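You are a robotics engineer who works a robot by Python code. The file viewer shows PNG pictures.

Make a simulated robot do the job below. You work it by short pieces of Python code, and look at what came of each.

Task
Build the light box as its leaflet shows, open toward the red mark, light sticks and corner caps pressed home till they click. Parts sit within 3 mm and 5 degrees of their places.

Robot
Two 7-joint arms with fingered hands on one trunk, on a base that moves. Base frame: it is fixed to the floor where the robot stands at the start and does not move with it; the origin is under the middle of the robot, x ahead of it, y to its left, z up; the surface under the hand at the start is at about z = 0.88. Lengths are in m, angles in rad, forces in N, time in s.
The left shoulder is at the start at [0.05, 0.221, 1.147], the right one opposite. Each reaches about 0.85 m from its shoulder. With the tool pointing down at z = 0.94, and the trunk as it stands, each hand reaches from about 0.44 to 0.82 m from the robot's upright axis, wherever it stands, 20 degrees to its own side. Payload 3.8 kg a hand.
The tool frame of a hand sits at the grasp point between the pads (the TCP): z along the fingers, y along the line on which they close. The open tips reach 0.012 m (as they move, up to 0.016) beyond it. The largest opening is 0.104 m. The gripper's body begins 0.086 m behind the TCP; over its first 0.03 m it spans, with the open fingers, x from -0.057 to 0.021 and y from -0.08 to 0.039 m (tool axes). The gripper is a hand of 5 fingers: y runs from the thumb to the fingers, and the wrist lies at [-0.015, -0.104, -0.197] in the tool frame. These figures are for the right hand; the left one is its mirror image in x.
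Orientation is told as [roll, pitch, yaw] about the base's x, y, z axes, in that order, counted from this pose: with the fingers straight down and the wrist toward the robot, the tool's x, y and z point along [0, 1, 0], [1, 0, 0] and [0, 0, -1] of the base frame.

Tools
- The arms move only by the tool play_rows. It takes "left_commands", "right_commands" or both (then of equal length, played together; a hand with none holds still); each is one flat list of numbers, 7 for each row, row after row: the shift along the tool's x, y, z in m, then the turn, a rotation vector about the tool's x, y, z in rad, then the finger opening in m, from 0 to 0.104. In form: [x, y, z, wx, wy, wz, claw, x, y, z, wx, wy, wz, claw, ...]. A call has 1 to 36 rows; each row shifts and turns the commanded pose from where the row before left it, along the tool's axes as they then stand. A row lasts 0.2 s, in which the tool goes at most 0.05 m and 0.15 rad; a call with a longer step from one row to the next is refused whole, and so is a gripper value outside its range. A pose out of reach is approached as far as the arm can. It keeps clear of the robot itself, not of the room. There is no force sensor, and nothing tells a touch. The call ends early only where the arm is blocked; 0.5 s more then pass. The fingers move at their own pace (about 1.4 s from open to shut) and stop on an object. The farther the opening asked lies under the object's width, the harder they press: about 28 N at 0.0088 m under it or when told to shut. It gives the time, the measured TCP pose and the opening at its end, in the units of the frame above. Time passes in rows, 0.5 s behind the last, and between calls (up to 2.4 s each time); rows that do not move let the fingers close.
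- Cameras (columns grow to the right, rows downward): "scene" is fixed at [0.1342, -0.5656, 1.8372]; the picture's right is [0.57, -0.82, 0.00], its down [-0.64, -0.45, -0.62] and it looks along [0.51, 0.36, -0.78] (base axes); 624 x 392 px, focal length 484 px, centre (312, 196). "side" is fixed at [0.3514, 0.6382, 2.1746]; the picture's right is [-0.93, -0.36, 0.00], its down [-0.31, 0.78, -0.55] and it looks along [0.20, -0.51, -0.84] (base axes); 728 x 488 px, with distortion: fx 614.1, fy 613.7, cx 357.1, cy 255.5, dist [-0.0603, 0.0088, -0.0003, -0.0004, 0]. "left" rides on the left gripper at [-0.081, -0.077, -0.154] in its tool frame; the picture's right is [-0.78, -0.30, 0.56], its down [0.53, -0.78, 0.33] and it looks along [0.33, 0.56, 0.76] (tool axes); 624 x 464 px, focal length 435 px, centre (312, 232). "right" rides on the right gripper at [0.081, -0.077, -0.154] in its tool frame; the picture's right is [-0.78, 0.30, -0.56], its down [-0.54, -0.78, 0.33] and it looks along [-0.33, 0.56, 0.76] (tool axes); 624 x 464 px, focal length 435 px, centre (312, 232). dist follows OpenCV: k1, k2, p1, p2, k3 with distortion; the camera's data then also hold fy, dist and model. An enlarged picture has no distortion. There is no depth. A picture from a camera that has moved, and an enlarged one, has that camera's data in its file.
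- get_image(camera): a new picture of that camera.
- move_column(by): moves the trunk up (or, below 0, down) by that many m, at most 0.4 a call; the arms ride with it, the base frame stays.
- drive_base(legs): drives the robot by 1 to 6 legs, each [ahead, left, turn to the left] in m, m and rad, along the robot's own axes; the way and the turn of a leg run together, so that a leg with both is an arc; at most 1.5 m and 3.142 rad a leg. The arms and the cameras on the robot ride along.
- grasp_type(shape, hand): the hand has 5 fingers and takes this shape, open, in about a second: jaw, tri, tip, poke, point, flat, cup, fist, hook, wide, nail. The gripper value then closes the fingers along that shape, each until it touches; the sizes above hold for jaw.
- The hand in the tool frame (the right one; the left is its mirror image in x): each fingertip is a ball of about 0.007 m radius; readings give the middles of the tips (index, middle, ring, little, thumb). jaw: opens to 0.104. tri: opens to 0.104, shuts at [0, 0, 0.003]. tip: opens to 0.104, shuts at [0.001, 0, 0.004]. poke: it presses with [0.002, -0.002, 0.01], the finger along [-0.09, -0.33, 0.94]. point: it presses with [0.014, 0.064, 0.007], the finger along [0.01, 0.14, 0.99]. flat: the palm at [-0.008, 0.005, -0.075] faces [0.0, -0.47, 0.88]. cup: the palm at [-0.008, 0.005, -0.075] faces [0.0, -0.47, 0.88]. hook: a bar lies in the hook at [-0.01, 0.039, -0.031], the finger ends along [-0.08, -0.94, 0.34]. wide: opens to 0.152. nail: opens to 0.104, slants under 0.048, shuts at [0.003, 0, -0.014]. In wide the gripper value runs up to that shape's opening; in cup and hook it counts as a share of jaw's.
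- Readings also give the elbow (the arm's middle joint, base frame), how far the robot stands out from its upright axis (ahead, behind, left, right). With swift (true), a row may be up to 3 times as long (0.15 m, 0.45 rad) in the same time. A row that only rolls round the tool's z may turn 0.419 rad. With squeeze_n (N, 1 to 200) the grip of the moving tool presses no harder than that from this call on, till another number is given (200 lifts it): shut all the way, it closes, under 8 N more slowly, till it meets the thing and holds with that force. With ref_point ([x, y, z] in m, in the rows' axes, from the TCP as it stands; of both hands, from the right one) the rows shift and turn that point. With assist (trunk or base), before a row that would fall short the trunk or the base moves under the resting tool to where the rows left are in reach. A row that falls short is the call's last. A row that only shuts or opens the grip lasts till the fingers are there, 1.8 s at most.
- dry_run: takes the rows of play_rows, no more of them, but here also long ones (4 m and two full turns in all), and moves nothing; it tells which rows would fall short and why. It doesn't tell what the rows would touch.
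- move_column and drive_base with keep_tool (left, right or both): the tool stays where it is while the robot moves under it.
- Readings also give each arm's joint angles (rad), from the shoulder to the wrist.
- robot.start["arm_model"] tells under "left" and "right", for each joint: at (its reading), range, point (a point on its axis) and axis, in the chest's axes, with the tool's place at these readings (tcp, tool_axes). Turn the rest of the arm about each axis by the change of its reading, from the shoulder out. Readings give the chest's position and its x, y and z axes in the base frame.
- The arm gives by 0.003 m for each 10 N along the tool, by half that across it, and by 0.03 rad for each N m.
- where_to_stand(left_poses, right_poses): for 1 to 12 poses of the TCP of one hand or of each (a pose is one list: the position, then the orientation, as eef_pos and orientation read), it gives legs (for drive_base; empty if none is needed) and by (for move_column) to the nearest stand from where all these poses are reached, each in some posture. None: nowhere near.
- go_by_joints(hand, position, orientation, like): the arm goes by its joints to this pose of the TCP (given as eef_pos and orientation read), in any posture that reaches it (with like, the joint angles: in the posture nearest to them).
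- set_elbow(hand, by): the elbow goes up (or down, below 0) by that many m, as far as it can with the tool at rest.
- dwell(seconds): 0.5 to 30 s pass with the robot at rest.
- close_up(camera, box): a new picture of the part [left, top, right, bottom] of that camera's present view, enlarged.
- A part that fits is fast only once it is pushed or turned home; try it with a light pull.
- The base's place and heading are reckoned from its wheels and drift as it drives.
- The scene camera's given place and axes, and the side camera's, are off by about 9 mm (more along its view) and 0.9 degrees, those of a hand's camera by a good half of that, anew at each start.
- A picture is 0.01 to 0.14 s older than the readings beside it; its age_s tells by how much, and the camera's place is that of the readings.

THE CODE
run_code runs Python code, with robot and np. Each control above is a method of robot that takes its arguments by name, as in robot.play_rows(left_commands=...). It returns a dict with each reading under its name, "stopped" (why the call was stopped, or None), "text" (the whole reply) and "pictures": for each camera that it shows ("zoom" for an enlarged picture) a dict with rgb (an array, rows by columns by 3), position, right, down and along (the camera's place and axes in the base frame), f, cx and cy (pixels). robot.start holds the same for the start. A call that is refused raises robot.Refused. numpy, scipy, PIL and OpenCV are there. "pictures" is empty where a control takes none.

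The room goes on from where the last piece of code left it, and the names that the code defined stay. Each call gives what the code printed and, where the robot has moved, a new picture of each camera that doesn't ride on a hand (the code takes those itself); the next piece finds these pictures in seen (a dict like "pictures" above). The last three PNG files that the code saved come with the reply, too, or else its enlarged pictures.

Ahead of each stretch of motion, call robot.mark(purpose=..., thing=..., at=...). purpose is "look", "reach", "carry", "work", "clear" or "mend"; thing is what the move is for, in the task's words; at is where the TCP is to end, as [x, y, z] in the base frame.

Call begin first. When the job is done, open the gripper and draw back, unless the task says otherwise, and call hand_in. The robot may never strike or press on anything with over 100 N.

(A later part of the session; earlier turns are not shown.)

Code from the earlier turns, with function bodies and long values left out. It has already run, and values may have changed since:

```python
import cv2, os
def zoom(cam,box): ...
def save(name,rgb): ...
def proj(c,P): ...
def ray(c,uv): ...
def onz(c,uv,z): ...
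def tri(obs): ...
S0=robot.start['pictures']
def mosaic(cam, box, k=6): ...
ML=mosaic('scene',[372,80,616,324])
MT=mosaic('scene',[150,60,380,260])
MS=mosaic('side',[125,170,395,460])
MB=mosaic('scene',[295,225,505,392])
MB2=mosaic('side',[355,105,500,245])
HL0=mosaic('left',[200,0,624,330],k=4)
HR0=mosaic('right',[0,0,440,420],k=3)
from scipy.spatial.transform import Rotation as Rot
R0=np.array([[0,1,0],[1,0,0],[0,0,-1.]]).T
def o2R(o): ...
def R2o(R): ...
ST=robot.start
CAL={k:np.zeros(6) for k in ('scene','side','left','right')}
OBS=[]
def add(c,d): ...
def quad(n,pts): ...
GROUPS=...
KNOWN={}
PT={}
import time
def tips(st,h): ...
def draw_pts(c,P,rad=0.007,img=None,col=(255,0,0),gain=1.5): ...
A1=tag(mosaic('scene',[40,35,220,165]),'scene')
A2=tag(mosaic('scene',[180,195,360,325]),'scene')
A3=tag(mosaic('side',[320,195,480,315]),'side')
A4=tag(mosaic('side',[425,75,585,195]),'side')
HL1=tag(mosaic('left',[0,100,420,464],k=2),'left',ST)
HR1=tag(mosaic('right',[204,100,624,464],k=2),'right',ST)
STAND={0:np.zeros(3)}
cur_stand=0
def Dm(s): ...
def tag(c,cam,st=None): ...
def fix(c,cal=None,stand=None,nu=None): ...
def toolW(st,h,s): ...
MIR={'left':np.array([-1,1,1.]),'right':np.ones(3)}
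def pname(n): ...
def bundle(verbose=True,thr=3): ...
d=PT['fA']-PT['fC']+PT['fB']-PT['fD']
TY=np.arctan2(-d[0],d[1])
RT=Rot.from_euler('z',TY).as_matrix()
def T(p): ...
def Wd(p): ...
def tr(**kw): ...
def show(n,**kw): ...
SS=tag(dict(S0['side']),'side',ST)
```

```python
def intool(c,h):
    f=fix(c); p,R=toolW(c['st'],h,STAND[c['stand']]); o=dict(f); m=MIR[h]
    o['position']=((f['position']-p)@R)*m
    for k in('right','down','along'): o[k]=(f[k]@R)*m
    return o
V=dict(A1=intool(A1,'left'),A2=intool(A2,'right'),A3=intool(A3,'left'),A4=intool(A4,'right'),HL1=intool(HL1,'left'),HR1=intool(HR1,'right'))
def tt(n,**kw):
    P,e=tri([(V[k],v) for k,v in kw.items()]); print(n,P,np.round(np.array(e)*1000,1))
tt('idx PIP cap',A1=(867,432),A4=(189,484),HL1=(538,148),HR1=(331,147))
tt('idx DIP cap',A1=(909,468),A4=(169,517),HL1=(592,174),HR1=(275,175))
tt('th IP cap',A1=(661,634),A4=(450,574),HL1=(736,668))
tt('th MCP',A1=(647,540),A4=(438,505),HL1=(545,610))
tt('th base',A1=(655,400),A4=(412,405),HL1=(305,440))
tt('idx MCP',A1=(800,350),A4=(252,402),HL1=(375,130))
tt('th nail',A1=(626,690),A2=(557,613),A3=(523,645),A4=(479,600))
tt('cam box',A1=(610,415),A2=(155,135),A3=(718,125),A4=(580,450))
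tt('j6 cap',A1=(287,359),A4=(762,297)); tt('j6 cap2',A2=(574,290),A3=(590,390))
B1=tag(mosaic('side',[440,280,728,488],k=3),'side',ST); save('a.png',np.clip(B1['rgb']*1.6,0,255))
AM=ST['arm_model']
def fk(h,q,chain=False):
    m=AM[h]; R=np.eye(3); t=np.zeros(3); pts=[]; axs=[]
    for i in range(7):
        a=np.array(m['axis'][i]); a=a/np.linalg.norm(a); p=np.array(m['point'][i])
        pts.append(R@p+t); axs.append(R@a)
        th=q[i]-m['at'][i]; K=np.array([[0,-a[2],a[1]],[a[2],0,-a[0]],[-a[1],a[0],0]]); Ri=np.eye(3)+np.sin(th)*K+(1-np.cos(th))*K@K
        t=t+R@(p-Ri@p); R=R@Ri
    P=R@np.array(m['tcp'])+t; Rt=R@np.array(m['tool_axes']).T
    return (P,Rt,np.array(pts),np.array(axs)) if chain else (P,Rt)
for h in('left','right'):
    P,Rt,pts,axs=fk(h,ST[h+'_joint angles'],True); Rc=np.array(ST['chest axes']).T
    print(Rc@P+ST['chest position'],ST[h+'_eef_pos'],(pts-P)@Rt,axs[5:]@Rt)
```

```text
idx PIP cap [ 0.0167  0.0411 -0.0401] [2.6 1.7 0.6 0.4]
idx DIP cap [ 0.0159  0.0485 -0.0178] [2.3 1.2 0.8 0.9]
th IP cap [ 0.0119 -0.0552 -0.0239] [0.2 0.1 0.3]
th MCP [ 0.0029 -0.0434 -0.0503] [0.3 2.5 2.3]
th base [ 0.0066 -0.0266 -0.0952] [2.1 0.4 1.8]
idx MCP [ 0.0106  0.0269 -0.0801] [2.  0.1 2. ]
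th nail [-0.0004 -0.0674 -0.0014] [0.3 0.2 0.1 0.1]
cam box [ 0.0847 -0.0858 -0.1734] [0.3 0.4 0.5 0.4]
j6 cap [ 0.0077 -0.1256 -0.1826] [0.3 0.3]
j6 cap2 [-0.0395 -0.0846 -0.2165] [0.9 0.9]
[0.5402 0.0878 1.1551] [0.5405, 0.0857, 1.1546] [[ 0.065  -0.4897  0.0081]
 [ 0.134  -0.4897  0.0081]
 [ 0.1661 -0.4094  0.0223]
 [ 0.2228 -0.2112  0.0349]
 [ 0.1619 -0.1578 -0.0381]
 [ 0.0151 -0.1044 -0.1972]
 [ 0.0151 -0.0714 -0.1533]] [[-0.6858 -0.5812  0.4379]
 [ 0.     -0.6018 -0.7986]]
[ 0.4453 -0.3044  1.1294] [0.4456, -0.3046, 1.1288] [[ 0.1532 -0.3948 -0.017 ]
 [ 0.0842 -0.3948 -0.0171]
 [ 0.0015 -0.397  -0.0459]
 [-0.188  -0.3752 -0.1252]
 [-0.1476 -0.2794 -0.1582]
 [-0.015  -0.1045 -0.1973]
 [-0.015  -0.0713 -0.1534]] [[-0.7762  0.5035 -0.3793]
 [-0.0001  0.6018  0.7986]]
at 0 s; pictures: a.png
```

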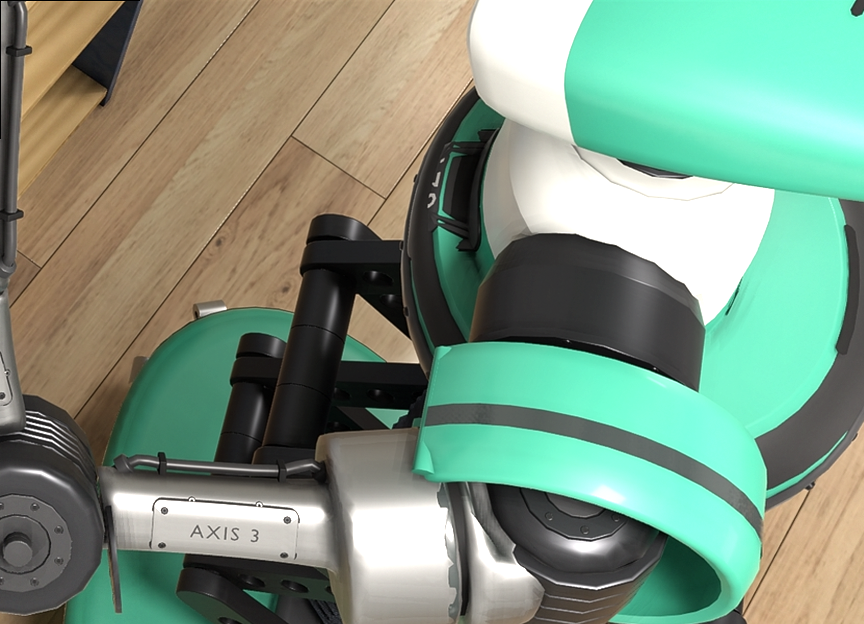

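```python
for z in (0.1,0.2,0.3): print(z,[onz(fix(B1),p,z).round(3) for p in [(105,460),(140,365),(210,308),(270,308),(340,335)]])
for z in (0.5,0.7): print('knee',z,onz(fix(B1),(300,300),z))
print('cabinet foot',T(onz(fix(B1),(104,103),0)))
SC=tag(dict(S0['scene']),'scene',ST)
print('white cabinet', [onz(fix(SC),p,z).round(2) for p,z in [((143,310),0),((62,186),0.8),((62,186),0.9),((0,215),0.85)]])
# plate frame
pc=np.mean([PT['P_s'+a+b] for a in('LF','LN','RF','RN') for b in('FL','FR','NL','NR')],0)
SK={a:np.mean([PT['P_s'+a+b] for b in('FL','FR','NL','NR')],0) for a in('LF','LN','RF','RN')}
d=SK['LF']-SK['RF']+SK['LN']-SK['RN']; PY=np.arctan2(-d[0],d[1]); RP=Rot.from_euler('z',PY).as_matrix()
print(pc,T(pc),np.degrees(PY))
for n in sorted(PT):
    if n.startswith('P_'): print(n,((PT[n]-pc)@RP*1000).round(1)[:2],end='; ')
print()
a=list(Wd([0.762,0.5115,0.908]))+[0,0,TY]; b=list(pc+[0,0,0.01])+[0,0,PY]
print(robot.where_to_stand(right_poses=[a,b])['text'])
print(robot.where_to_stand(left_poses=[a,b])['text'])
```

```text
0.1 [array([ 0.224, -0.091,  0.1  ]), array([ 0.215, -0.213,  0.1  ]), array([ 0.156, -0.31 ,  0.1  ]), array([ 0.09 , -0.335,  0.1  ]), array([ 0.007, -0.332,  0.1  ])]
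0.2 [array([ 0.23 , -0.056,  0.2  ]), array([ 0.222, -0.172,  0.2  ]), array([ 0.166, -0.264,  0.2  ]), array([ 0.103, -0.288,  0.2  ]), array([ 0.024, -0.285,  0.2  ])]
0.3 [array([ 0.236, -0.021,  0.3  ]), array([ 0.229, -0.131,  0.3  ]), array([ 0.175, -0.219,  0.3  ]), array([ 0.116, -0.242,  0.3  ]), array([ 0.041, -0.238,  0.3  ])]
knee 0.5 [ 0.1169 -0.166   0.5   ]
knee 0.7 [ 0.1454 -0.0702  0.7   ]
cabinet foot [ 0.5346 -0.4159  0.    ]
white cabinet [array([0.42, 0.52, 0.  ]), array([0.42, 0.51, 0.8 ]), array([0.39, 0.41, 0.9 ]), array([0.26, 0.51, 0.85])]
[ 0.5769 -0.4493  0.912 ] [ 0.702  -0.2048  0.912 ] -6.193572315956873
P_FL [ 93.7 168.4]; P_FR [  93.7 -168.3]; P_NL [-94.9 168.2]; P_hLF [ 34.7 148.9]; P_hLN [-34.9 148.8]; P_hRF [  34.6 -148.8]; P_hRN [ -34.7 -148.7]; P_recFL [21.9 74.8]; P_recFR [ 22.  -74.7]; P_recNL [-22.2  74.5]; P_recNR [-21.8 -74.7]; P_redFL [-81.3  69.2]; P_redFR [-81.6 -69.3]; P_redNL [-88.9  69. ]; P_redNR [-88.9 -69.6]; P_sLFFL [ 84.6 123.9]; P_sLFFR [ 84.4 104. ]; P_sLFNL [ 64.2 124.2]; P_sLFNR [ 64.4 104.1]; P_sLNFL [-64.5 123.8]; P_sLNFR [-64.6 103.6]; P_sLNNL [-84.1 124. ]; P_sLNNR [-84.4 103.7]; P_sRFFL [  83.9 -103.8]; P_sRFFR [  84.5 -123.8]; P_sRFNL [  64.3 -104. ]; P_sRFNR [  64.4 -124.2]; P_sRNFL [ -64.4 -104. ]; P_sRNFR [ -64.  -123.4]; P_sRNNL [ -84.6 -104.1]; P_sRNNR [ -84.1 -124.1]; 
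legs: [[0.225, 0.15, 0.0], [0.0, 0.0, 0.262]]
by: -0.1
legs: [[0.225, -0.15, 0.0], [0.0, 0.0, -0.262]]
by: -0.1
at 0 s; pictures: scene, side
```

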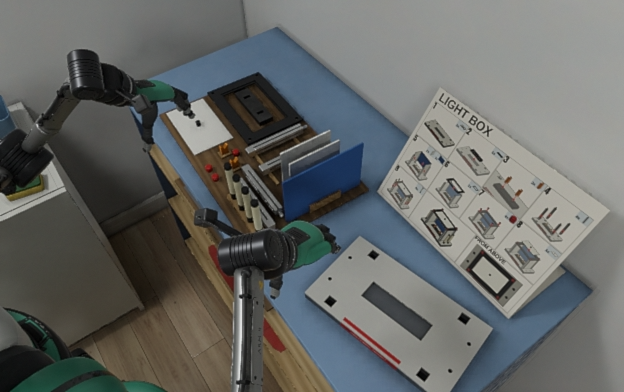

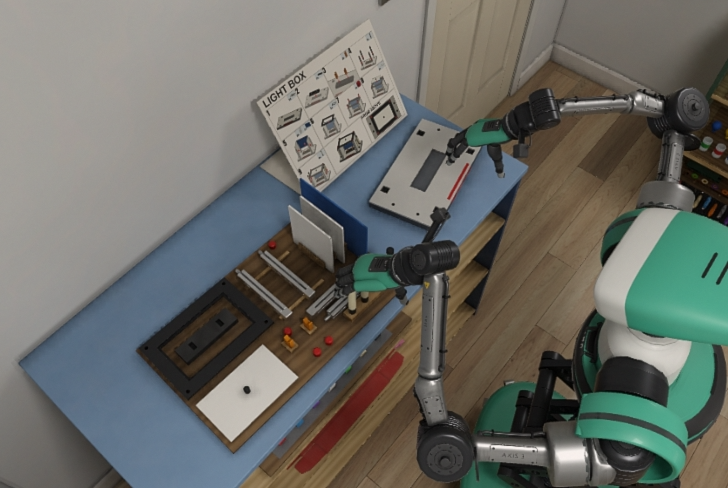

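```python
def Rz(a): return Rot.from_euler('z',a).as_matrix()
def Rx(a): return Rot.from_euler('x',a).as_matrix()
def Ry(a): return Rot.from_euler('y',a).as_matrix()
rad=np.radians
CH_P=np.array(ST['chest position']); CH_R=np.array(ST['chest axes']).T
def chest(stand,dz=0):
    R=Rz(stand[2]); return R@CH_P+[stand[0],stand[1],dz], R@CH_R
def standT(u,v,hd):  # tray-frame stand -> world x,y,heading
    p=Wd([u,v,0]); return np.array([p[0],p[1],TY+rad(hd)])
LIM={h:np.array(AM[h]['range']) for h in AM}
def ik(h,p,R,q0,it=60,mid=0.02):
    q=np.array(q0,float); lo,hi=LIM[h].T; c=(lo+hi)/2; s=(hi-lo)/2
    for k in range(it):
        P,Rt,pts,axs=fk(h,q,True)
        e=np.r_[p-P,0.25*Rot.from_matrix(R@Rt.T).as_rotvec()]
        J=np.vstack([np.cross(axs,P-pts).T,0.25*axs.T])
        Ji=J.T@np.linalg.inv(J@J.T+1e-4*np.eye(6)); dq=Ji@e
        if k<it-6:
            x=(q-c)/s; dq+=(np.eye(7)-Ji@J)@(-mid*20*x**5)
        elif np.abs(e).max()<1e-4: break
        q=np.clip(q+dq*min(1,0.4/max(np.abs(dq).max(),1e-9)),lo,hi)
    P,Rt=fk(h,q); return q,np.linalg.norm(np.r_[p-P,0.25*Rot.from_matrix(R@Rt.T).as_rotvec()])
def seg(a,b,r0,r1=None,n=None):
    a=np.array(a,float); b=np.array(b,float); r1=r0 if r1 is None else r1
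    n=n or max(2,int(np.linalg.norm(b-a)/(0.5*min(r0,r1)))+1); t=np.linspace(0,1,n)[:,None]
    return np.hstack([a+(b-a)*t,r0+(r1-r0)*t])
def hand_spheres(h,w,part='all'):
    s=1-w/0.104; S=[]
    for xk,xt,zk,zt in((0.011,0.006,-0.078,0.004),(-0.009,-0.011,-0.075,0.004),(-0.029,-0.028,-0.078,0.0),(-0.048,-0.043,-0.086,-0.014)):
        yt=0.007+w/2; m=np.array([xk,0.027,zk]); t=np.array([xt,yt,zt]); b=0.002+0.011*s
        pip=m+(t-m)*0.47+[0,b,0]; dip=m+(t-m)*0.74+[0,b*0.75,0]
        S+=[seg(m,pip,0.0105,0.0095),seg(pip,dip,0.009,0.008),seg(dip,t,0.008,0.007)]
    b=np.array([0.005,-0.024,-0.09]); t=np.array([0,-0.0075-w/2,0.003]); mc=b+(t-b)*0.42+[0,-0.005,0]; ip=b+(t-b)*0.72+[0,-0.005,0]
    S+=[seg(b,mc,0.015,0.012),seg(mc,ip,0.0105),seg(ip,t,0.009,0.008)]
    nf=sum(len(a) for a in S)
    for x in np.linspace(0.007,-0.044,5): S.append(seg([x,0.022,-0.088],[x,-0.045,-0.126],0.015,0.017))
    ax=np.array([0,-0.6018,-0.7986]); e1=np.array([1.,0,0]); e2=np.cross(ax,e1); c0=np.array([-0.015,-0.0714,-0.1533])
    for a in np.linspace(0,2*np.pi,16,endpoint=False): 
        o=0.028*(np.cos(a)*e1+np.sin(a)*e2); S.append(seg(c0-ax*0.014+o,c0+ax*0.03+o,0.012,n=4))
    S.append(np.array([[-0.015,-0.1045,-0.1973,0.052]]))
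    S.append(np.array([[0.084,-0.083,-0.168,0.025]])); S.append(seg([0.02,-0.085,-0.17],[0.07,-0.09,-0.18],0.012))
    S=np.vstack(S); S[:,:3]*=MIR[h]
    return S if part=='all' else (S[nf:] if part=='body' else S[:nf])
# obstacles: name -> (centre, R, half sizes) in world
def boxT(u0,u1,v0,v1,z0,z1): return (Wd([(u0+u1)/2,(v0+v1)/2,(z0+z1)/2]),RT,np.array([u1-u0,v1-v0,z1-z0])/2)
def boxP(x0,x1,y0,y1,z0,z1): return (pc+RP@np.array([(x0+x1)/2,(y0+y1)/2,(z0+z1)/2]),RP,np.array([x1-x0,y1-y0,z1-z0])/2)
OB={'table':boxT(0.505,1.1,-0.41,0.86,0,0.889),'tray':boxT(0.522,0.8585,0.0916,0.645,0.88,0.8955),'wall':boxT(1.1,1.3,-1,1.5,0,2),
 'holder':boxT(0.5486,0.5757,0.102,0.2605,0.89,0.909),'blue':boxT(0.633,0.8476,0.116,0.1203,0.89,1.042),'w1':boxT(0.672,0.808,0.1914,0.1956,0.89,1.042),'w2':boxT(0.672,0.808,0.1537,0.1579,0.89,1.042),
 'plate':boxP(-0.0945,0.0945,-0.1685,0.1685,-0.023,0),'frame':boxT(0.6745,0.8495,0.385,0.6395,0.89,0.9105),
 'p1':boxT(0.6565,0.8245,0.3438,0.363,0.903,0.9222),'p2':boxT(0.6565,0.8245,0.2702,0.2894,0.903,0.9222),'p3':boxT(0.6214,0.6406,0.149,0.317,0.8955,0.9147),'p4':boxT(0.5848,0.604,0.118,0.2855,0.8955,0.9147),
 'railN':boxT(0.671,0.679,0.2275,0.377,0.89,0.903),'railF':boxT(0.789,0.797,0.2275,0.377,0.89,0.903),'h1':boxT(0.596,0.627,0.386,0.408,0.89,0.902),'h2':boxT(0.596,0.627,0.3265,0.349,0.89,0.902),
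 'rack':boxT(0.697,0.785,0.109,0.203,0.89,0.916),'cabinet':(np.array([0.1,0.76,0.45]),np.eye(3),np.array([0.32,0.25,0.45]))}
for i,v in enumerate((0.2437,0.2018,0.1602,0.1187)): OB['s%d'%(i+1)]=boxT(0.554,0.571,v-0.0085,v+0.0085,0.9,1.0275)
for i in range(1,5):
    c=T(PT['c%d'%i]); OB['c%d'%i]=boxT(c[0]-0.009,c[0]+0.009,c[1]-0.009,c[1]+0.009,0.89,0.91)
OB['cr1']=boxT(0.602,0.6215,0.393,0.402,0.89,0.931); OB['cr2']=boxT(0.602,0.6215,0.3335,0.3428,0.89,0.931)
lf=[Wd(p) for p in([0.8723,0.0746,0.892],[0.8911,-0.3416,0.892],[1.025,0.0823,1.15])]; ex=(lf[1]-lf[0]); ex/=np.linalg.norm(ex); ey=lf[2]-lf[0]; ey-=ex*(ey@ex); Ly=np.linalg.norm(ey); ey/=Ly
OB['leaflet']=((lf[1]+lf[0])/2+ey*Ly/2,np.stack([ex,ey,np.cross(ex,ey)],1),np.array([0.21,Ly/2,0.003]))
def dists(S,obs):
    o={}
    for n,(c,R,hs) in obs.items():
        q=np.abs((S[:,:3]-c)@R)-hs; o[n]=(np.linalg.norm(np.maximum(q,0),axis=1)+np.minimum(q.max(1),0)-S[:,3]).min()
    return o
def place(S,p,R): return np.hstack([p+S[:,:3]@R.T,S[:,3:]])
def near(S,obs,skip=(),lim=0.015):
    return {n:round(d*1000,1) for n,d in sorted(dists(S,{k:v for k,v in obs.items() if k not in skip}).items(),key=lambda a:a[1]) if d<lim}
def arm_spheres(h,q,cp,cR):
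    P,Rt,pts,axs=fk(h,q,True)
    S=np.vstack([seg(pts[2],pts[3],0.045),seg(pts[3],pts[5],0.055,0.04),seg(pts[5]-axs[5]*0.02,pts[5]+axs[5]*0.02,0.04)])
    return place(S,cp,cR),S
def selfd(Sc):
    S=Sc[4:]; d1=np.linalg.norm(S[:,:2]/[1,1.1],axis=1)-0.14-S[:,3]; d1=np.where(S[:,2]<0.12,d1,1)
    d2=np.linalg.norm(S[:,:3]-[0.04,0,0.28],axis=1)-0.14-S[:,3]
    return min(d1.min(),d2.min())
SEEDS={'left':[ST['left_joint angles'],[0.215,1.9,-0.37,2.1,-1.7,-1.23,-0.68],[0.8,0.6,0,1.3,0,0,0],[1.2,1.0,-1.2,1.3,1.5,-1,-1.5],[1.2,1.0,-1.2,1.3,-1.5,1,1.5]],
       'right':[ST['right_joint angles'],[1.538,0.375,0.721,1.709,-0.803,-2.0,-0.815],[0.8,0.6,0,1.3,0,0,0],[1.2,1.0,1.2,1.3,-1.5,-1,1.5],[1.2,1.0,1.2,1.3,1.5,1,-1.5]]}
def reach(h,p,R,stand,dz=0,obs=None,seeds=None):
    cp,cR=chest(stand,dz); pl=cR.T@(p-cp); Rl=cR.T@R; best=(-9,None)
    wr=pl+Rl@(np.array([-0.015,-0.1045,-0.1973])*MIR[h]); dw=np.linalg.norm(wr-AM[h]['point'][1])
    if dw>0.615: return (-1,None,dw)
    for q0 in seeds or SEEDS[h]:
        q,e=ik(h,pl,Rl,q0,it=36)
        if e>0.002: continue
        mg=np.minimum(q-LIM[h][:,0],LIM[h][:,1]-q).min(); Sw,Sc=arm_spheres(h,q,cp,cR)
        sc=min(mg,selfd(Sc)*10+0.1,(min(dists(Sw,obs).values())*10 if obs else 9))
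        if sc>best[0]: best=(sc,q)
    return best+(dw,)
def postgrasp(h,bot,a,s,th,lean,dz=0.0):
    # bot: centre of bottom end, a: unit axis to the pin; index side toward the pin; th leans the hand toward the pin, lean toward the fingers' side
    x=a*(1 if h=='right' else -1); z=np.array([0,0,-1.]); R=np.stack([x,np.cross(z,x),z],1)
    R=R@Rx(lean)@Ry(-th if h=='right' else th)
    return bot+a*s+[0,0,dz]-R@[0,0,0.003],R
U,Vv=RT[:,0],RT[:,1]
POST={'p1':(Wd([0.6565,0.3534,0.9126]),U),'p2':(Wd([0.6565,0.2798,0.9126]),U),'p3':(Wd([0.631,0.317,0.9051]),-Vv),'p4':(Wd([0.5944,0.118,0.9051]),Vv)}
t0=time.time()
for n,h,s,th,ln in[('p1','left',0.11,20,0),('p2','left',0.11,20,0),('p2','left',0.11,0,0),('p2','left',0.11,20,10),('p1','right',0.11,20,0),('p2','right',0.11,20,0),('p3','left',0.025,0,0),('p3','left',0.07,0,20),('p3','left',0.06,0,15),('p3','right',0.07,0,0),('p4','left',0.15,25,0),('p4','right',0.155,25,0),('p4','right',0.155,35,0)]:
    p,R=postgrasp(h,*POST[n],s,rad(th),rad(ln),0.001)
    print(n,h,s,th,ln,near(place(hand_spheres(h,0.028),p,R),OB,skip=(n,'cr1','cr2','tray','table')),[np.round(reach(h,p,R,standT(*sd),0,OB)[0],2) for sd in((0.19,-0.1,0),(0.16,-0.1,-20),(0.16,0.05,30),(0.19,0.15,0))])
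print(time.time()-t0)
```

```text
p1 left 0.11 20 0 {'frame': np.float64(2.5), 'railF': np.float64(11.8)} [np.float64(0.22), np.float64(0.15), np.int64(-1), np.float64(0.07)]
p2 left 0.11 20 0 {'w1': np.float64(-13.1), 'railF': np.float64(11.8)} [np.float64(0.15), np.float64(0.09), np.int64(-1), np.float64(0.0)]
p2 left 0.11 0 0 {'w1': np.float64(-12.1), 'railF': np.float64(12.1)} [np.float64(0.22), np.float64(0.19), np.int64(-1), np.float64(0.23)]
p2 left 0.11 20 10 {'railF': np.float64(10.1), 'w1': np.float64(12.2)} [np.float64(0.2), np.float64(0.13), np.int64(-1), np.float64(0.09)]
p1 right 0.11 20 0 {'frame': np.float64(2.6), 'railF': np.float64(11.8)} [np.int64(-1), np.int64(-1), np.int64(-1), np.int64(-1)]
p2 right 0.11 20 0 {'railF': np.float64(11.8)} [np.int64(-1), np.int64(-1), np.int64(-1), np.int64(-1)]
p3 left 0.025 0 0 {'p2': np.float64(-9.2), 'p4': np.float64(-1.3), 'p1': np.float64(2.9), 'railN': np.float64(11.0)} [np.float64(0.34), np.float64(0.28), np.float64(0.5), np.float64(0.17)]
p3 left 0.07 0 20 {'p2': np.float64(-12.8), 'p4': np.float64(-1.2), 'railN': np.float64(3.6)} [np.float64(0.52), np.float64(0.41), np.float64(0.6), np.float64(0.48)]
p3 left 0.06 0 15 {'p2': np.float64(-12.0), 'p4': np.float64(-1.8), 'railN': np.float64(5.8)} [np.float64(0.46), np.float64(0.37), np.float64(0.54), np.float64(0.39)]
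p3 right 0.07 0 0 {'p4': np.float64(-5.9), 'w2': np.float64(10.5), 'railN': np.float64(10.8)} [np.int64(-1), np.int64(-1), np.float64(0.29), np.int64(-9)]
p4 left 0.15 25 0 {'s1': np.float64(-15.8), 'holder': np.float64(-6.2), 'p3': np.float64(-4.7)} [np.float64(0.05), np.float64(0.38), np.int64(-9), np.float64(0.38)]
p4 right 0.155 25 0 {'p3': np.float64(-7.2), 'holder': np.float64(4.5), 's1': np.float64(12.9)} [np.int64(-1), np.int64(-1), np.int64(-9), np.int64(-9)]
p4 right 0.155 35 0 {'p3': np.float64(-7.7), 'holder': np.float64(4.5), 's1': np.float64(12.9)} [np.int64(-1), np.int64(-1), np.int64(-9), np.int64(-9)]
7.594503879547119
at 0 s; pictures: none, as the robot has not moved
```

```python
for h in('left','right'):
    P,Rt,pts,axs=fk(h,np.zeros(7),True); print(h,P,'\n',Rt,'\n',pts,'\n',axs)
```

```text
left [ 0.0048  0.2061 -0.8401] 
 [[ 0.0002  0.7989 -0.6014]
 [ 1.     -0.0001  0.0001]
 [ 0.     -0.6014 -0.7989]] 
 [[ 0.0397  0.1522  0.0002]
 [ 0.0397  0.2212  0.0002]
 [ 0.0398  0.2212 -0.0874]
 [ 0.0694  0.2212 -0.2919]
 [ 0.0399  0.2212 -0.3968]
 [ 0.0399  0.2212 -0.6198]
 [ 0.0399  0.2212 -0.6747]] 
 [[ 0.     -1.      0.0001]
 [ 1.      0.      0.0003]
 [-0.0003  0.      1.    ]
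 [-0.0001 -1.      0.0001]
 [-0.0004  0.      1.    ]
 [-0.0002 -1.     -0.    ]
 [-0.0005 -0.      1.    ]]
right [ 0.0047 -0.206  -0.8402] 
 [[ 0.0001  0.7989 -0.6014]
 [ 1.     -0.0001  0.0001]
 [ 0.0001 -0.6014 -0.7989]] 
 [[ 0.0397 -0.152   0.0002]
 [ 0.0397 -0.221   0.0002]
 [ 0.0397 -0.221  -0.0874]
 [ 0.0694 -0.221  -0.2918]
 [ 0.0398 -0.221  -0.3968]
 [ 0.0399 -0.2209 -0.6198]
 [ 0.04   -0.221  -0.6748]] 
 [[ 0.     -1.      0.0001]
 [-1.      0.     -0.0004]
 [ 0.0004 -0.     -1.    ]
 [ 0.0001 -1.     -0.    ]
 [ 0.0004  0.     -1.    ]
 [-0.     -1.     -0.0001]
 [ 0.0005  0.     -1.    ]]
at 0 s; pictures: none, as the robot has not moved
```

```python
import warnings; warnings.filterwarnings('ignore')
RT0=np.array([[0,0.7989,-0.6014],[1,0,0],[0,-0.6014,-0.7989]]); RT0=Rot.from_matrix(RT0).as_matrix()
ua=np.array([0.0297,0,-0.292]); fa=np.array([-0.0295,0,-0.328])
Q4=np.linspace(0.2,2.52,400); D4=np.array([np.linalg.norm(ua+Ry(-q)@fa) for q in Q4])
PSI=np.radians(np.arange(0,360,6.))
def wrap(a): return (a+np.pi)%(2*np.pi)-np.pi
def ikall(h,pl,Rl):
    s=1 if h=='left' else -1; Sh=np.array([0.0397,0.2211*s,0.0002])
    W=pl+Rl@(np.array([-0.015,-0.1045,-0.1973])*MIR[h]); d=W-Sh; L=np.linalg.norm(d)
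    if L>D4[0] or L<D4[-1]: return None,None,None,L
    q4=np.interp(L,D4[::-1],Q4[::-1]); v=ua+Ry(-q4)@fa
    Ra=Rot.align_vectors([d],[v])[0]; Rs=Rot.from_rotvec(np.outer(PSI,d/L))*Ra
    e=Rs.as_euler('YXZ'); e2=np.c_[e[:,0]+np.pi,np.pi-e[:,1],e[:,2]+np.pi]
    w=((Rs*Rot.from_matrix(Ry(-q4))).inv()*Rot.from_matrix(Rl@RT0.T)).as_euler('ZYZ'); w2=np.c_[w[:,0]+np.pi,-w[:,1],w[:,2]+np.pi]
    Q=np.vstack([np.c_[-a[:,0],s*a[:,1],s*a[:,2],np.full(len(a),q4),s*b[:,0],-b[:,1],s*b[:,2]] for a in(e,e2) for b in(w,w2)])
    Q=wrap(Q); El=np.tile(Sh+Rs.apply(ua),(4,1))
    return Q,El,W,L
def reach(h,p,R,stand,dz=0,obs=None,full=False):
    cp,cR=chest(stand,dz); Q,El,W,L=ikall(h,cR.T@(p-cp),cR.T@R)
    if Q is None: return (-1.,None,L)
    mg=np.minimum(Q-LIM[h][:,0],LIM[h][:,1]-Q).min(1)
    t=np.linspace(0,1,6)[None,:,None]; F=El[:,None]+(W-El)[:,None]*t; r=np.linspace(0.06,0.045,6)
    sd=(np.where(F[...,2]<0.12,np.linalg.norm(F[...,:2]/[1,1.1],axis=2)-0.14,1)-r).min(1)
    sc=np.minimum(mg,sd*10+0.1)
    if obs:
        Fw=F@cR.T+cp
        for c,Rb,hs in obs.values():
            q=np.abs((Fw-c)@Rb)-hs; sc=np.minimum(sc,10*(np.linalg.norm(np.maximum(q,0),axis=2)-r).min(1))
    if full: return sc,Q,El@cR.T+cp
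    i=sc.argmax(); return (sc[i],Q[i],L)
t0=time.time(); print(reach('right',np.array(ST['right_eef_pos']),o2R(ST['right_orientation']),[0,0,0]),time.time()-t0)
def postplace(h,sock,k,s,th,depth=0.018):
    # k: quarter turns of the approach direction from the plate's far direction (to the left)
    f=RP@Rz(k*np.pi/2)@[1,0,0]; x=np.array([0,0,1.])*(1 if h=='right' else -1); R=np.stack([x,np.cross(f,x),f],1)@Ry(-th if h=='right' else th)
    return SK[sock]+[0,0,s-depth]-R@[0,0,0.003],R
BIG={k:OB[k] for k in('table','blue','w1','s1','s2','s3','s4','plate','leaflet','cabinet')}
def scan(h,p,R,us=(0.05,0.12,0.19),vs=(-0.4,-0.3,-0.2,-0.1,0,0.1,0.2),hds=(-30,0,30),dz=0):
    for hd in hds:
        print('  hd%4d'%hd,' | '.join(' '.join(('%2d'%min(9,int(x*10)) if x>0.05 else ' .') for x in[reach(h,p,R,standT(u,v,hd),dz,BIG)[0] for v in vs]) for u in us))
PO={'P'+k:(SK[k]+[0,0,0.083],RP,np.array([0.0096,0.0096,0.085])) for k in SK}
for h,ks in(('left',(-1,0)),('right',(0,1))):
  for k in ks:
    for sock in SK:
        p,R=postplace(h,sock,k,0.12,rad(25))
        print(h,k,sock,near(place(hand_spheres(h,0.04),p,R),{**OB,**PO},skip=('P'+sock,),lim=0.03)); scan(h,p,R)
```

```text
(np.float64(0.39203590321855186), array([ 2.0573,  1.4288, -1.3511,  2.1212,  1.4949, -1.526 ,  0.69  ]), np.float64(0.3558260500464282)) 0.011283159255981445
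left -1 LF {'s4': np.float64(17.2), 'blue': np.float64(18.1)}
  hd -30  2  2  2  2  2  2  2 |  2  2  2  2  2  1  1 |  2  2  1  .  0  1  1
  hd   0  2  2  2  2  2  2  1 |  2  2  2  2  2  2  2 |  2  2  2  2  2  2  2
  hd  30  .  .  2  0  .  .  . |  2  2  2  2  1  .  . |  2  2  2  2  2  1  .
left -1 LN {}
  hd -30  4  1  .  .  1  3  5 |  2  .  .  .  .  1  4 |  1  .  .  .  .  .  3
  hd   0  6  4  3  4  5  6  2 |  4  2  1  1  3  5  3 |  2  .  .  .  1  3  2
  hd  30  9  9  7  5  2  .  . |  8  6  5  6  4  0  . |  5  3  3  3  4  1  .
left -1 RF {'PLN': np.float64(-5.8)}
  hd -30  8  8  5  4  5  5  . |  5  5  3  2  3  2  . |  2  2  2  1  1  2  2
  hd   0  9  8  6  2  .  .  . |  9  8  6  5  0  .  . |  6  5  3  3  2  .  .
  hd  30  .  .  .  .  .  .  . |  3  1  .  .  .  .  . |  6  4  1  .  .  .  .
left -1 RN {}
  hd -30  2  2  3  5  5  4  . |  .  .  1  3  3  3  1 |  .  .  .  1  2  3  1
  hd   0  6  6  7  5  1  .  . |  3  4  5  5  2  .  . |  0  1  3  3  2  .  .
  hd  30  5  3  0  .  .  .  . |  7  5  2  .  .  .  . |  5  5  3  .  .  .  .
left 0 LF {'PLN': np.float64(3.2)}
  hd -30  4  4  3  2  1  .  . |  2  3  2  1  0  0  . |  .  0  2  1  0  .  .
  hd   0  5  3  3  1  .  .  . |  4  3  2  1  .  .  . |  3  3  1  1  .  .  .
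  hd  30  1  .  .  .  .  .  . |  3  1  .  .  .  .  . |  4  2  0  .  .  .  .
left 0 LN {}
  hd -30  .  1  1  0  0  .  . |  .  .  .  1  1  .  . |  .  .  .  1  1  .  .
  hd   0  3  2  2  0  .  .  . |  1  2  2  .  .  .  . |  .  1  1  .  .  .  .
  hd  30  3  1  .  .  .  .  . |  3  1  .  .  .  .  . |  3  1  .  .  .  .  .
left 0 RF {'PRN': np.float64(3.0)}
  hd -30  4  3  2  .  .  .  . |  2  2  1  .  .  .  . |  0  0  0  .  .  .  .
  hd   0  2  .  .  .  .  .  . |  2  0  .  .  .  .  . |  2  1  .  .  .  .  .
  hd  30  .  .  .  .  .  .  . |  .  .  .  .  .  .  . |  .  .  .  .  .  .  .
left 0 RN {}
  hd -30  1  0  0  .  .  .  . |  1  0  0  .  .  .  . |  0  1  1  .  .  .  .
  hd   0  2  .  .  .  .  .  . |  2  .  .  .  .  .  . |  1  .  .  .  .  .  .
  hd  30  .  .  .  .  .  .  . |  .  .  .  .  .  .  . |  .  .  .  .  .  .  .
right 0 LF {'PLN': np.float64(3.4)}
  hd -30  .  .  .  .  .  2  4 |  .  .  .  .  2  4  6 |  .  .  .  .  3  5  6
  hd   0  .  .  1  4  5  6  7 |  .  .  2  4  4  4  4 |  .  .  1  3  4  2  1
  hd  30  .  3  3  4  4  3  3 |  1  2  2  3  1  0  0 |  1  2  2  2  .  .  .
right 0 LN {}
  hd -30  .  .  .  1  4  6  6 |  .  .  .  1  3  3  3 |  .  .  .  1  2  1  1
  hd   0  .  .  2  3  3  1  1 |  .  .  1  3  0  .  . |  .  .  0  1  .  .  .
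  hd  30  1  2  2  1  .  .  . |  1  2  1  .  .  .  . |  .  1  2  .  .  .  .
right 0 RF {'PRN': np.float64(3.0)}
  hd -30  .  .  .  .  1  .  . |  .  .  1  3  5  6  7 |  .  .  2  5  6  8  9
  hd   0  .  3  5  7  8  9  9 |  2  4  5  6  6  7  9 |  2  4  3  4  4  4  6
  hd  30  4  4  4  5  5  7  9 |  2  3  3  2  3  4  6 |  2  2  1  .  0  2  4
right 0 RN {}
  hd -30  .  1  3  5  7  8  9 |  .  2  4  5  6  7  9 |  .  2  4  3  3  4  6
  hd   0  3  3  4  4  4  5  7 |  2  3  2  1  1  2  5 |  2  2  .  .  .  0  3
  hd  30  3  2  0  .  1  3  6 |  2  .  .  .  .  1  4 |  1  .  .  .  .  .  3
right 1 LF {'PRN': np.float64(-5.6)}
  hd -30  .  .  .  .  .  .  . |  .  .  .  .  .  .  . |  .  .  1  3  4  5  .
  hd   0  .  .  4  7  7  4  . |  .  4  7  9  9  8  6 |  3  6  9  8  8  8  7
  hd  30  9  9  9  9  9  7  5 |  9  8  7  6  7  8  6 |  8  5  4  3  4  6  5
right 1 LN {}
  hd -30  .  .  2  4  5  5  . |  .  1  4  6  7  7  5 |  .  3  6  7  7  8  6
  hd   0  4  7  8  8  8  8  6 |  5  7  5  5  5  7  6 |  6  4  2  2  2  4  6
  hd  30  6  4  3  3  5  6  5 |  4  2  1  1  2  4  4 |  2  .  .  .  0  3  3
right 1 RF {}
  hd -30  .  .  .  .  .  .  . |  .  .  .  .  .  .  . |  .  .  .  .  .  .  .
  hd   0  .  .  .  .  .  .  . |  5  7  7  4  .  .  . |  8  9  9  8  6  .  .
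  hd  30  9  9  8  6  .  .  . |  9  9  9  7  5  .  . |  6  6  7  7  5  4  .
right 1 RN {}
  hd -30  .  .  .  .  .  .  . |  3  4  5  5  .  .  . |  5  7  7  7  5  .  .
  hd   0  9  9  9  7  5  .  . |  7  7  8  7  6  3  . |  4  4  5  7  6  4  .
  hd  30  6  6  7  7  6  .  . |  3  3  5  6  4  3  . |  0  1  2  5  4  4  .
at 0 s; pictures: none, as the robot has not moved
```

```python
def near(S,obs,skip=(),lim=0.015):
    return {n:round(float(d)*1000,1) for n,d in sorted(dists(S,{k:v for k,v in obs.items() if k not in skip}).items(),key=lambda a:a[1]) if d<lim}
for n,h,s,th,ln in[('p1','left',0.11,20,0),('p2','left',0.11,20,8),('p3','left',0.07,10,20),('p4','left',0.157,35,0),('p4','left',0.157,35,-15),('p4','right',0.155,25,0),('p4','right',0.155,35,0)]:
    p,R=postgrasp(h,*POST[n],s,rad(th),rad(ln),0.001)
    print(n,h,s,th,ln,near(place(hand_spheres(h,0.028),p,R),OB,skip=(n,'cr1','cr2','tray','table'))); scan(h,p,R,vs=(-0.2,-0.1,0,0.1,0.2))
def down(yaw,tx=0,ty=0): return Rz(yaw)@R0@Rx(tx)@Ry(ty)
for nm,h,p,R in[('stage','left',Wd([0.762,0.5115,0.908]),down(TY)),('stageP','left',pc+[0,0,0.008],down(PY)),('w1','left',Wd([0.74,0.1935,1.03]),down(TY+np.pi/2)),('w1-','left',Wd([0.74,0.1935,1.03]),down(TY-np.pi/2)),
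   ('sideL+','left',pc+RP@[0,0.114,0.135],down(PY+np.pi/2)),('sideL-','left',pc+RP@[0,0.114,0.135],down(PY-np.pi/2)),('sideR-','left',pc+RP@[0,-0.114,0.135],down(PY-np.pi/2)),('back','left',pc+RP@[0.0744,0,0.135],down(PY))]:
    print(nm); scan(h,p,R,vs=(-0.2,-0.1,0,0.1,0.2))
```

```text
p1 left 0.11 20 0 {'frame': 2.5, 'railF': 11.8}
  hd -30  .  .  .  3  . |  3  4  4  3  2 |  4  4  4  3  2
  hd   0  .  .  .  .  . |  .  .  .  .  . |  .  3  2  2  1
  hd  30  .  .  .  .  . |  .  .  .  .  . |  .  .  .  .  .
p2 left 0.11 20 8 {'w1': 6.9, 'railF': 10.4}
  hd -30  .  .  3  3  . |  3  3  3  3  2 |  3  3  3  3  2
  hd   0  .  .  .  .  . |  .  .  .  .  . |  3  2  2  2  1
  hd  30  .  .  .  .  . |  .  .  .  .  . |  .  .  .  .  .
p3 left 0.07 10 20 {'p2': -9.7, 'p4': -1.2, 'railN': 3.2, 'w1': 11.6}
  hd -30  6  6  5  5  5 |  6  4  3  2  3 |  4  1  .  .  1
  hd   0  6  6  6  6  6 |  6  6  6  6  6 |  6  4  4  4  6
  hd  30  .  .  1  .  . |  6  6  5  3  . |  6  6  6  5  2
p4 left 0.157 35 0 {'s1': -6.6, 'p3': -5.4, 'holder': -1.4}
  hd -30  .  1  3  4  4 |  0  3  4  5  6 |  2  4  4  4  4
  hd   0  .  .  .  1  2 |  .  0  1  3  4 |  1  2  2  4  5
  hd  30  .  .  .  .  . |  .  .  .  .  . |  .  .  0  2  2
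p4 left 0.157 35 -15 {'p3': -9.6, 's1': 0.8, 'holder': 2.3}
  hd -30  .  .  .  1  2 |  .  .  1  3  4 |  .  2  3  4  5
  hd   0  .  .  .  .  . |  .  .  .  0  2 |  .  .  1  2  4
  hd  30  .  .  .  .  . |  .  .  .  .  . |  .  .  .  .  .
p4 right 0.155 25 0 {'p3': -7.2, 'holder': 4.5, 's1': 12.9}
  hd -30  .  .  .  .  . |  .  .  .  .  . |  .  .  .  .  .
  hd   0  .  .  .  .  3 |  .  .  .  .  3 |  .  .  .  .  2
  hd  30  .  .  3  4  3 |  .  .  2  3  3 |  .  .  2  3  3
p4 right 0.155 35 0 {'p3': -7.7, 'holder': 4.5, 's1': 12.9}
  hd -30  .  .  .  .  . |  .  .  .  .  . |  .  .  .  .  .
  hd   0  .  .  .  .  1 |  .  .  .  .  1 |  .  .  .  .  1
  hd  30  .  .  1  3  3 |  .  .  1  3  2 |  .  .  1  3  2
stage
  hd -30  .  .  9  8  8 |  .  7  7  7  6 |  .  7  7  6  3
  hd   0  .  .  .  7  9 |  .  .  9  9  9 |  .  8  9  8  7
  hd  30  .  .  .  .  . |  .  .  .  .  3 |  .  .  3  7  7
stageP
  hd -30  5  5  6  .  . |  4  5  5  4  . |  2  4  4  4  .
  hd   0  5  1  .  .  . |  6  3  .  .  . |  6  4  0  .  .
  hd  30  .  .  .  .  . |  .  .  .  .  . |  1  .  .  .  .
w1
  hd -30  5  3  2  1  1 |  4  3  2  1  1 |  3  3  2  1  1
  hd   0  .  .  .  .  . |  3  2  2  1  . |  2  2  2  2  1
  hd  30  .  .  .  .  . |  .  .  .  .  . |  2  1  .  .  .
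w1-
  hd -30  .  4  5  6  7 |  3  5  6  7  7 |  4  5  6  6  6
  hd   0  .  .  .  .  . |  .  3  5  6  5 |  3  5  6  7  7
  hd  30  .  .  .  .  . |  .  .  .  .  . |  .  .  .  .  .
sideL+
  hd -30  0  .  .  .  . |  1  0  0  .  . |  1  0  1  .  .
  hd   0  .  .  .  .  . |  1  .  .  .  . |  1  1  .  .  .
  hd  30  .  .  .  .  . |  .  .  .  .  . |  .  .  .  .  .
sideL-
  hd -30  7  8  8  9  7 |  5  5  6  8  8 |  2  3  4  6  9
  hd   0  7  7  4  .  . |  8  8  6  3  . |  6  7  7  4  0
  hd  30  .  .  .  .  . |  1  .  .  .  . |  5  2  .  .  .
sideR-
  hd -30  8  7  .  .  . |  8  9  6  .  . |  6  9  7  3  .
  hd   0  .  .  .  .  . |  3  .  .  .  . |  6  2  .  .  .
  hd  30  .  .  .  .  . |  .  .  .  .  . |  .  .  .  .  .
back
  hd -30  5  5  5  .  . |  4  4  5  2  . |  4  4  4  4  .
  hd   0  2  .  .  .  . |  5  2  .  .  . |  6  4  .  .  .
  hd  30  .  .  .  .  . |  .  .  .  .  . |  .  .  .  .  .
at 0 s; pictures: none, as the robot has not moved
```

```python
PZ=[('stage',Wd([0.762,0.5115,0.908]),down(TY)),('stageP',pc+[0,0,0.008],down(PY)),('cr',Wd([0.612,0.3975,0.92]),down(TY)),('crP',pc+RP@[0,-0.04,0.03],down(PY)),
 ('p1',*postgrasp('left',*POST['p1'],0.11,rad(25),0)),('p2',*postgrasp('left',*POST['p2'],0.11,rad(25),rad(10))),('p3',*postgrasp('left',*POST['p3'],0.07,rad(10),rad(20))),('p4',*postgrasp('left',*POST['p4'],0.155,rad(35),0)),
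 ('RF',*postplace('left','RF',-1,0.11,rad(25))),('RN',*postplace('left','RN',-1,0.11,rad(25))),('RN10',*postplace('left','RN',-1,0.07,rad(10))),('LF',*postplace('left','LF',-1,0.11,rad(25))),('LN',*postplace('left','LN',-1,0.155,rad(35))),
 ('w',Wd([0.74,0.1935,1.03]),down(TY-np.pi/2)),('sideR',pc+RP@[0,-0.114,0.135],down(PY-np.pi/2)),('sideL',pc+RP@[0,0.114,0.135],down(PY-np.pi/2)),('back',pc+RP@[0.0744,0,0.135],down(PY)),('backUp',pc+RP@[0.0744,0,0.30],down(PY)),('sideRUp',pc+RP@[0,-0.114,0.30],down(PY-np.pi/2)),
 ('frameP',pc+RP@[-0.0725,0,0.155],down(PY)),('capRF',SK['RF']+[0,0,0.17],down(PY-0.6)),('capLN',SK['LN']+[0,0,0.17],down(PY-0.6))]
res=[]
for dz in(0,0.08):
 for u in(0.12,0.15,0.18):
  for v in(-0.15,-0.1,-0.05,0):
   for hd in(-35,-25,-15,-5):
    o=[reach('left',p,R,standT(u,v,hd),dz,{k:BIG[k] for k in('table','s4')}) for n,p,R in PZ]
    s=np.array([min(a[0],(0.615-a[2])*12) for a in o]); res.append((np.sort(np.clip(s,-0.2,0.3))[:4].sum(),dz,u,v,hd,s))
res.sort(key=lambda a:-a[0])
for r in res[:10]: print(np.round(r[:5],2),{PZ[i][0]:round(float(r[5][i]),2) for i in np.argsort(r[5])[:7]})
```

```text
[  0.47   0.08   0.12   0.   -35.  ] {'LN': -1.0, 'LF': 0.16, 'capLN': 0.23, 'sideRUp': 0.28, 'p3': 0.31, 'capRF': 0.38, 'cr': 0.4}
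[  0.46   0.08   0.18  -0.05 -15.  ] {'LN': -1.0, 'LF': 0.16, 'capLN': 0.23, 'sideRUp': 0.27, 'p2': 0.3, 'p3': 0.32, 'capRF': 0.38}
[  0.43   0.08   0.15  -0.05 -25.  ] {'LN': -1.0, 'LF': 0.16, 'capLN': 0.17, 'p3': 0.33, 'RN10': 0.44, 'sideRUp': 0.45, 'cr': 0.46}
[  0.42   0.     0.12  -0.05 -35.  ] {'LN': -1.0, 'LF': 0.16, 'capLN': 0.2, 'RF': 0.26, 'sideRUp': 0.26, 'RN10': 0.29, 'p3': 0.32}
[  0.42   0.     0.18  -0.1  -15.  ] {'LN': -1.0, 'LF': 0.16, 'capLN': 0.21, 'sideRUp': 0.25, 'RF': 0.26, 'RN10': 0.31, 'p3': 0.33}
[  0.38   0.     0.15  -0.1  -25.  ] {'LN': -1.0, 'capLN': 0.15, 'LF': 0.16, 'RF': 0.27, 'RN10': 0.32, 'p3': 0.35, 'p4': 0.36}
[  0.38   0.08   0.18   0.   -25.  ] {'LN': -1.0, 'LF': 0.16, 'p3': 0.19, 'capLN': 0.23, 'cr': 0.25, 'sideRUp': 0.33, 'p2': 0.34}
[  0.37   0.08   0.18  -0.1  -15.  ] {'LN': -1.0, 'capLN': 0.11, 'LF': 0.16, 'p1': 0.36, 'p3': 0.38, 'p2': 0.4, 'RN10': 0.44}
[  0.37   0.08   0.12  -0.05 -35.  ] {'LN': -1.0, 'capLN': 0.11, 'LF': 0.16, 'p3': 0.37, 'p1': 0.4, 'backUp': 0.41, 'RN10': 0.44}
[  0.33   0.08   0.15   0.   -35.  ] {'LN': -1.0, 'capLN': 0.16, 'LF': 0.16, 'p3': 0.21, 'cr': 0.33, 'RN10': 0.42, 'RF': 0.42}
at 0 s; pictures: none, as the robot has not moved
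```

```python
print('shelf at right',onz(fix(SS),(680,235),0),onz(fix(SS),(690,140),0))
st=ST
def upd(r):
    global st
    st={k:v for k,v in r.items() if k not in('pictures','arm_model')}
    if r.get('stopped'): print('STOPPED:',r['stopped'])
    return r
def arc_to(target):
    x,y,h=st['robot x, y, heading']; R,t=Dm(STAND[cur_stand]); tp=R.T@(np.array([target[0],target[1],0])-t); th=wrap(target[2]-STAND[cur_stand][2]-h)
    d=Rz(-h)@(tp-[x,y,0])
    a,b=(np.sin(th)/th,(1-np.cos(th))/th) if abs(th)>1e-4 else (1,0)
    return [float(v) for v in np.r_[np.linalg.solve([[a,-b],[b,a]],d[:2]),th]]
SB=standT(0.17,-0.08,-20); leg=arc_to(SB); print(SB,leg)
robot.mark(purpose='reach',thing='black stage block (leaflet step 2)',at=[float(v) for v in Wd([0.762,0.5115,0.905])])
r=upd(robot.drive_base(legs=[leg])); print(r['text'])
STAND[1]=STAND[0].copy(); cur_stand=1
r=upd(robot.grasp_type(shape='tri',hand='left')); print(r['text'])
```

```text
shelf at right [-0.3969 -1.2783  0.    ] [-0.3954 -1.8836  0.    ]
[ 0.1285 -0.1371 -0.7269] [0.17212042545483752, -0.08456457090393271, -0.7309148032475647]
time_s: 2.8
left_eef_pos: [0.59, -0.4296, 1.1547]
left_orientation: [-0.001, 0.002, -0.72]
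left_grip_width: 0.1039
left_shape: jaw
left_fingertips: [[-0.0055, 0.0583, 0.0026], [0.0119, 0.0591, 0.0043], [0.0281, 0.0602, -0.0005], [0.0432, 0.0569, -0.0185], [0.0005, -0.0592, 0.0021]]
left_joint angles: [1.538, 0.375, -0.721, 1.709, 0.803, -2.011, 0.817]
left_elbow: [0.5755, -0.1212, 1.119]
right_eef_pos: [0.259, -0.6607, 1.1302]
right_orientation: [0.002, -0.001, -0.72]
right_grip_width: 0.1039
right_shape: jaw
right_fingertips: [[0.0062, 0.0585, 0.0024], [-0.0113, 0.0591, 0.0041], [-0.0283, 0.0591, 0.0], [-0.043, 0.0565, -0.0188], [-0.0002, -0.0585, 0.0014]]
right_joint angles: [0.215, 1.906, 0.368, 2.121, 1.7, -1.232, 0.681]
right_elbow: [-0.1453, -0.5534, 1.255]
trunk travel left (down, up): [-0.225, 0.231]
robot x, y, heading: [0.123, -0.1351, -0.718]
stands out: [0.617, 0.375, 0.385, 0.571]
chest position: [0.1337, -0.145, 1.1534]
chest axes: [[0.7445, -0.6524, -0.1416], [0.6591, 0.7521, 0.0003], [0.1063, -0.0935, 0.9899]]
time_s: 3.7
left_eef_pos: [0.5881, -0.4282, 1.1541]
left_orientation: [-0.001, 0.0, -0.72]
left_grip_width: 0.1019
left_shape: tri
left_fingertips: [[-0.0079, 0.0569, 0.0028], [0.0093, 0.0589, 0.0039], [0.0256, -0.0071, -0.0517], [0.0367, -0.0086, -0.0581], [0.0005, -0.0592, 0.0021]]
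left_joint angles: [1.538, 0.375, -0.723, 1.709, 0.803, -2.011, 0.817]
left_elbow: [0.5755, -0.1212, 1.119]
right_eef_pos: [0.2592, -0.6602, 1.1286]
right_orientation: [0.002, -0.002, -0.72]
right_grip_width: 0.1039
right_shape: jaw
right_fingertips: [[0.0062, 0.0585, 0.0024], [-0.0113, 0.0591, 0.0041], [-0.0283, 0.0591, 0.0], [-0.043, 0.0565, -0.0188], [-0.0002, -0.0585, 0.0014]]
right_joint angles: [0.215, 1.906, 0.368, 2.121, 1.7, -1.232, 0.681]
right_elbow: [-0.1475, -0.5527, 1.2542]
trunk travel left (down, up): [-0.225, 0.231]
robot x, y, heading: [0.1229, -0.1349, -0.718]
stands out: [0.616, 0.375, 0.385, 0.57]
chest position: [0.1341, -0.1439, 1.1516]
chest axes: [[0.7448, -0.6522, -0.141], [0.6588, 0.7523, 0.0001], [0.106, -0.0929, 0.99]]
at 4 s; pictures: scene, side
```

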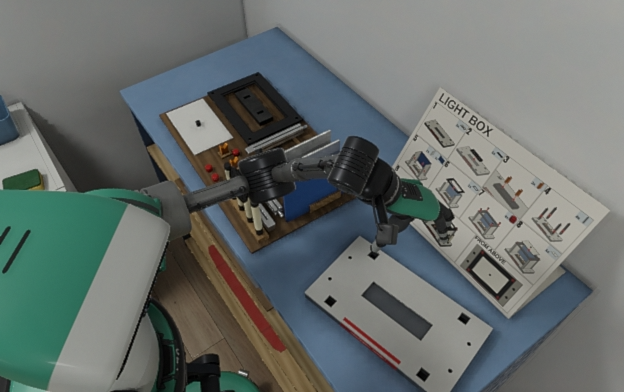

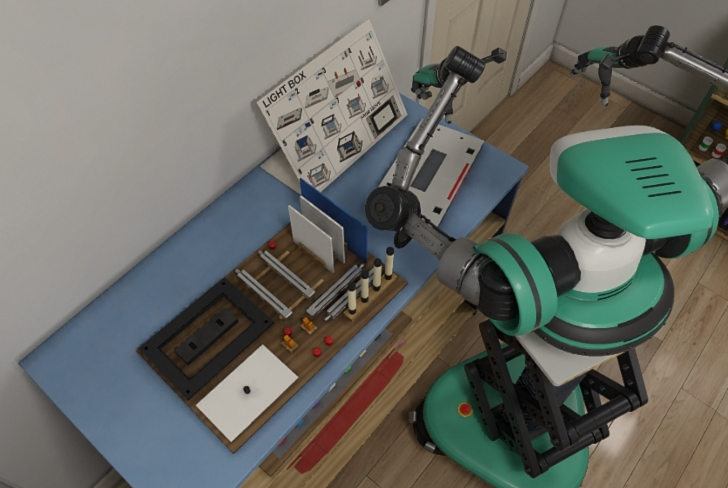

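```python
def cur_cam(cam):
    c=dict(S0[cam]); c.pop('rgb',None)
    if cam in('left','right'):
        p,R=np.array(st[cam+'_eef_pos']),o2R(st[cam+'_orientation']); p0,Rr=np.array(ST[cam+'_eef_pos']),o2R(ST[cam+'_orientation']); M=R@Rr.T
        c['position']=p+M@(c['position']-p0)
        for k in('right','down','along'): c[k]=M@c[k]
    return tag(c,cam,st)
def look(cam,P,size,k=6):
    """enlarged picture(s) round world point P, `size` m wide"""
    f=fix(cur_cam(cam)); u=proj(f,P)[0]; z=(np.asarray(P)-f['position'])@f['along']; H,W=S0[cam]['rgb'].shape[:2]
    sx,sy=(size,size) if np.isscalar(size) else size
    hx=min(W//2,int(sx/2*f['f']/z)); hy=min(H//2,int(sy/2*f['f']/z))
    l=int(np.clip(u[0]-hx,0,W-2*hx)); t=int(np.clip(u[1]-hy,0,H-2*hy))
    return mos(cam,[l,t,l+2*hx,t+2*hy],k)
def mos(cam,box,k=6):
    c=S0[cam]; H,W=c['rgb'].shape[:2]; w=W//k; h=H//k; l,t,r_,b=[int(a) for a in box]
    f=c['f']*k; cx=(c['cx']-l)*k; cy=(c['cy']-t)*k
    out=np.zeros(((b-t)*k,(r_-l)*k,3),np.float32); wt=np.zeros(out.shape[:2],np.float32)
    def starts(a,b,w,W):
        a-=2; b+=2
        n=max(1,int(np.ceil((b-a-8)/(w-8)))); s=np.linspace(a,b-w,n) if n>1 else [(a+b-w)/2]
        return sorted({int(np.clip(x,0,W-w)) for x in s})
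    U_,V_=np.meshgrid(np.arange(out.shape[1]),np.arange(out.shape[0]))
    for x in starts(l,r_,w,W):
        for y in starts(t,b,h,H):
            z=zoom(cam,[x,y,x+w,y+h])
            mu=((U_-cx)/f*z['f']+z['cx']).astype(np.float32); mv=((V_-cy)/f*z['f']+z['cy']).astype(np.float32)
            hh,ww=z['rgb'].shape[:2]; m=np.clip(np.minimum(np.minimum(mu,ww-1-mu),np.minimum(mv,hh-1-mv)),0,30)
            out+=cv2.remap(z['rgb'],mu,mv,cv2.INTER_CUBIC).astype(np.float32)*m[...,None]; wt+=m
    out/=np.maximum(wt,1e-6)[...,None]
    d={a:z[a] for a in('position','right','down','along')}; d.update(f=f,cx=cx,cy=cy,rgb=np.clip(out,0,255).astype(np.uint8))
    return tag(d,cam,st)
def gam(im,g=0.7): return (255*(np.asarray(im)/255.)**g).astype(np.uint8)
def row(*ims):
    H=max(i.shape[0] for i in ims); return np.hstack([np.pad(i,((0,H-i.shape[0]),(0,0),(0,0))) for i in ims])
def tcpW(h): return toolW(st,h,STAND[cur_stand])
def tipsW(h):
    p,R=tcpW(h); return p+np.array(st[h+'_fingertips'])@R.T
p,R=tcpW('left')
C1=look('scene',p+R@[0,-0.02,-0.07],0.2); C2=look('side',p+R@[0,-0.02,-0.07],0.2); C3=mos('left',[0,0,624,464],2)
scr=lambda h:[tcpW(h)[0]+tcpW(h)[1]@(PT[k]*MIR[h]) for k in('T_fi','T_fl','T_wi','T_wl')]
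save('a.png',row(*[draw_pts(c,scr('left'),0.002,img=draw_pts(c,tipsW('left'),img=gam(c['rgb']))) for c in(C1,C2)]))
save('b.png',draw_pts(C3,[PT[n] for n in PT if n.startswith('P_')],0.0008,img=draw_pts(C3,tipsW('left'),img=gam(C3['rgb']))))
```

```text
at 4 s; pictures: a.png, b.png
```

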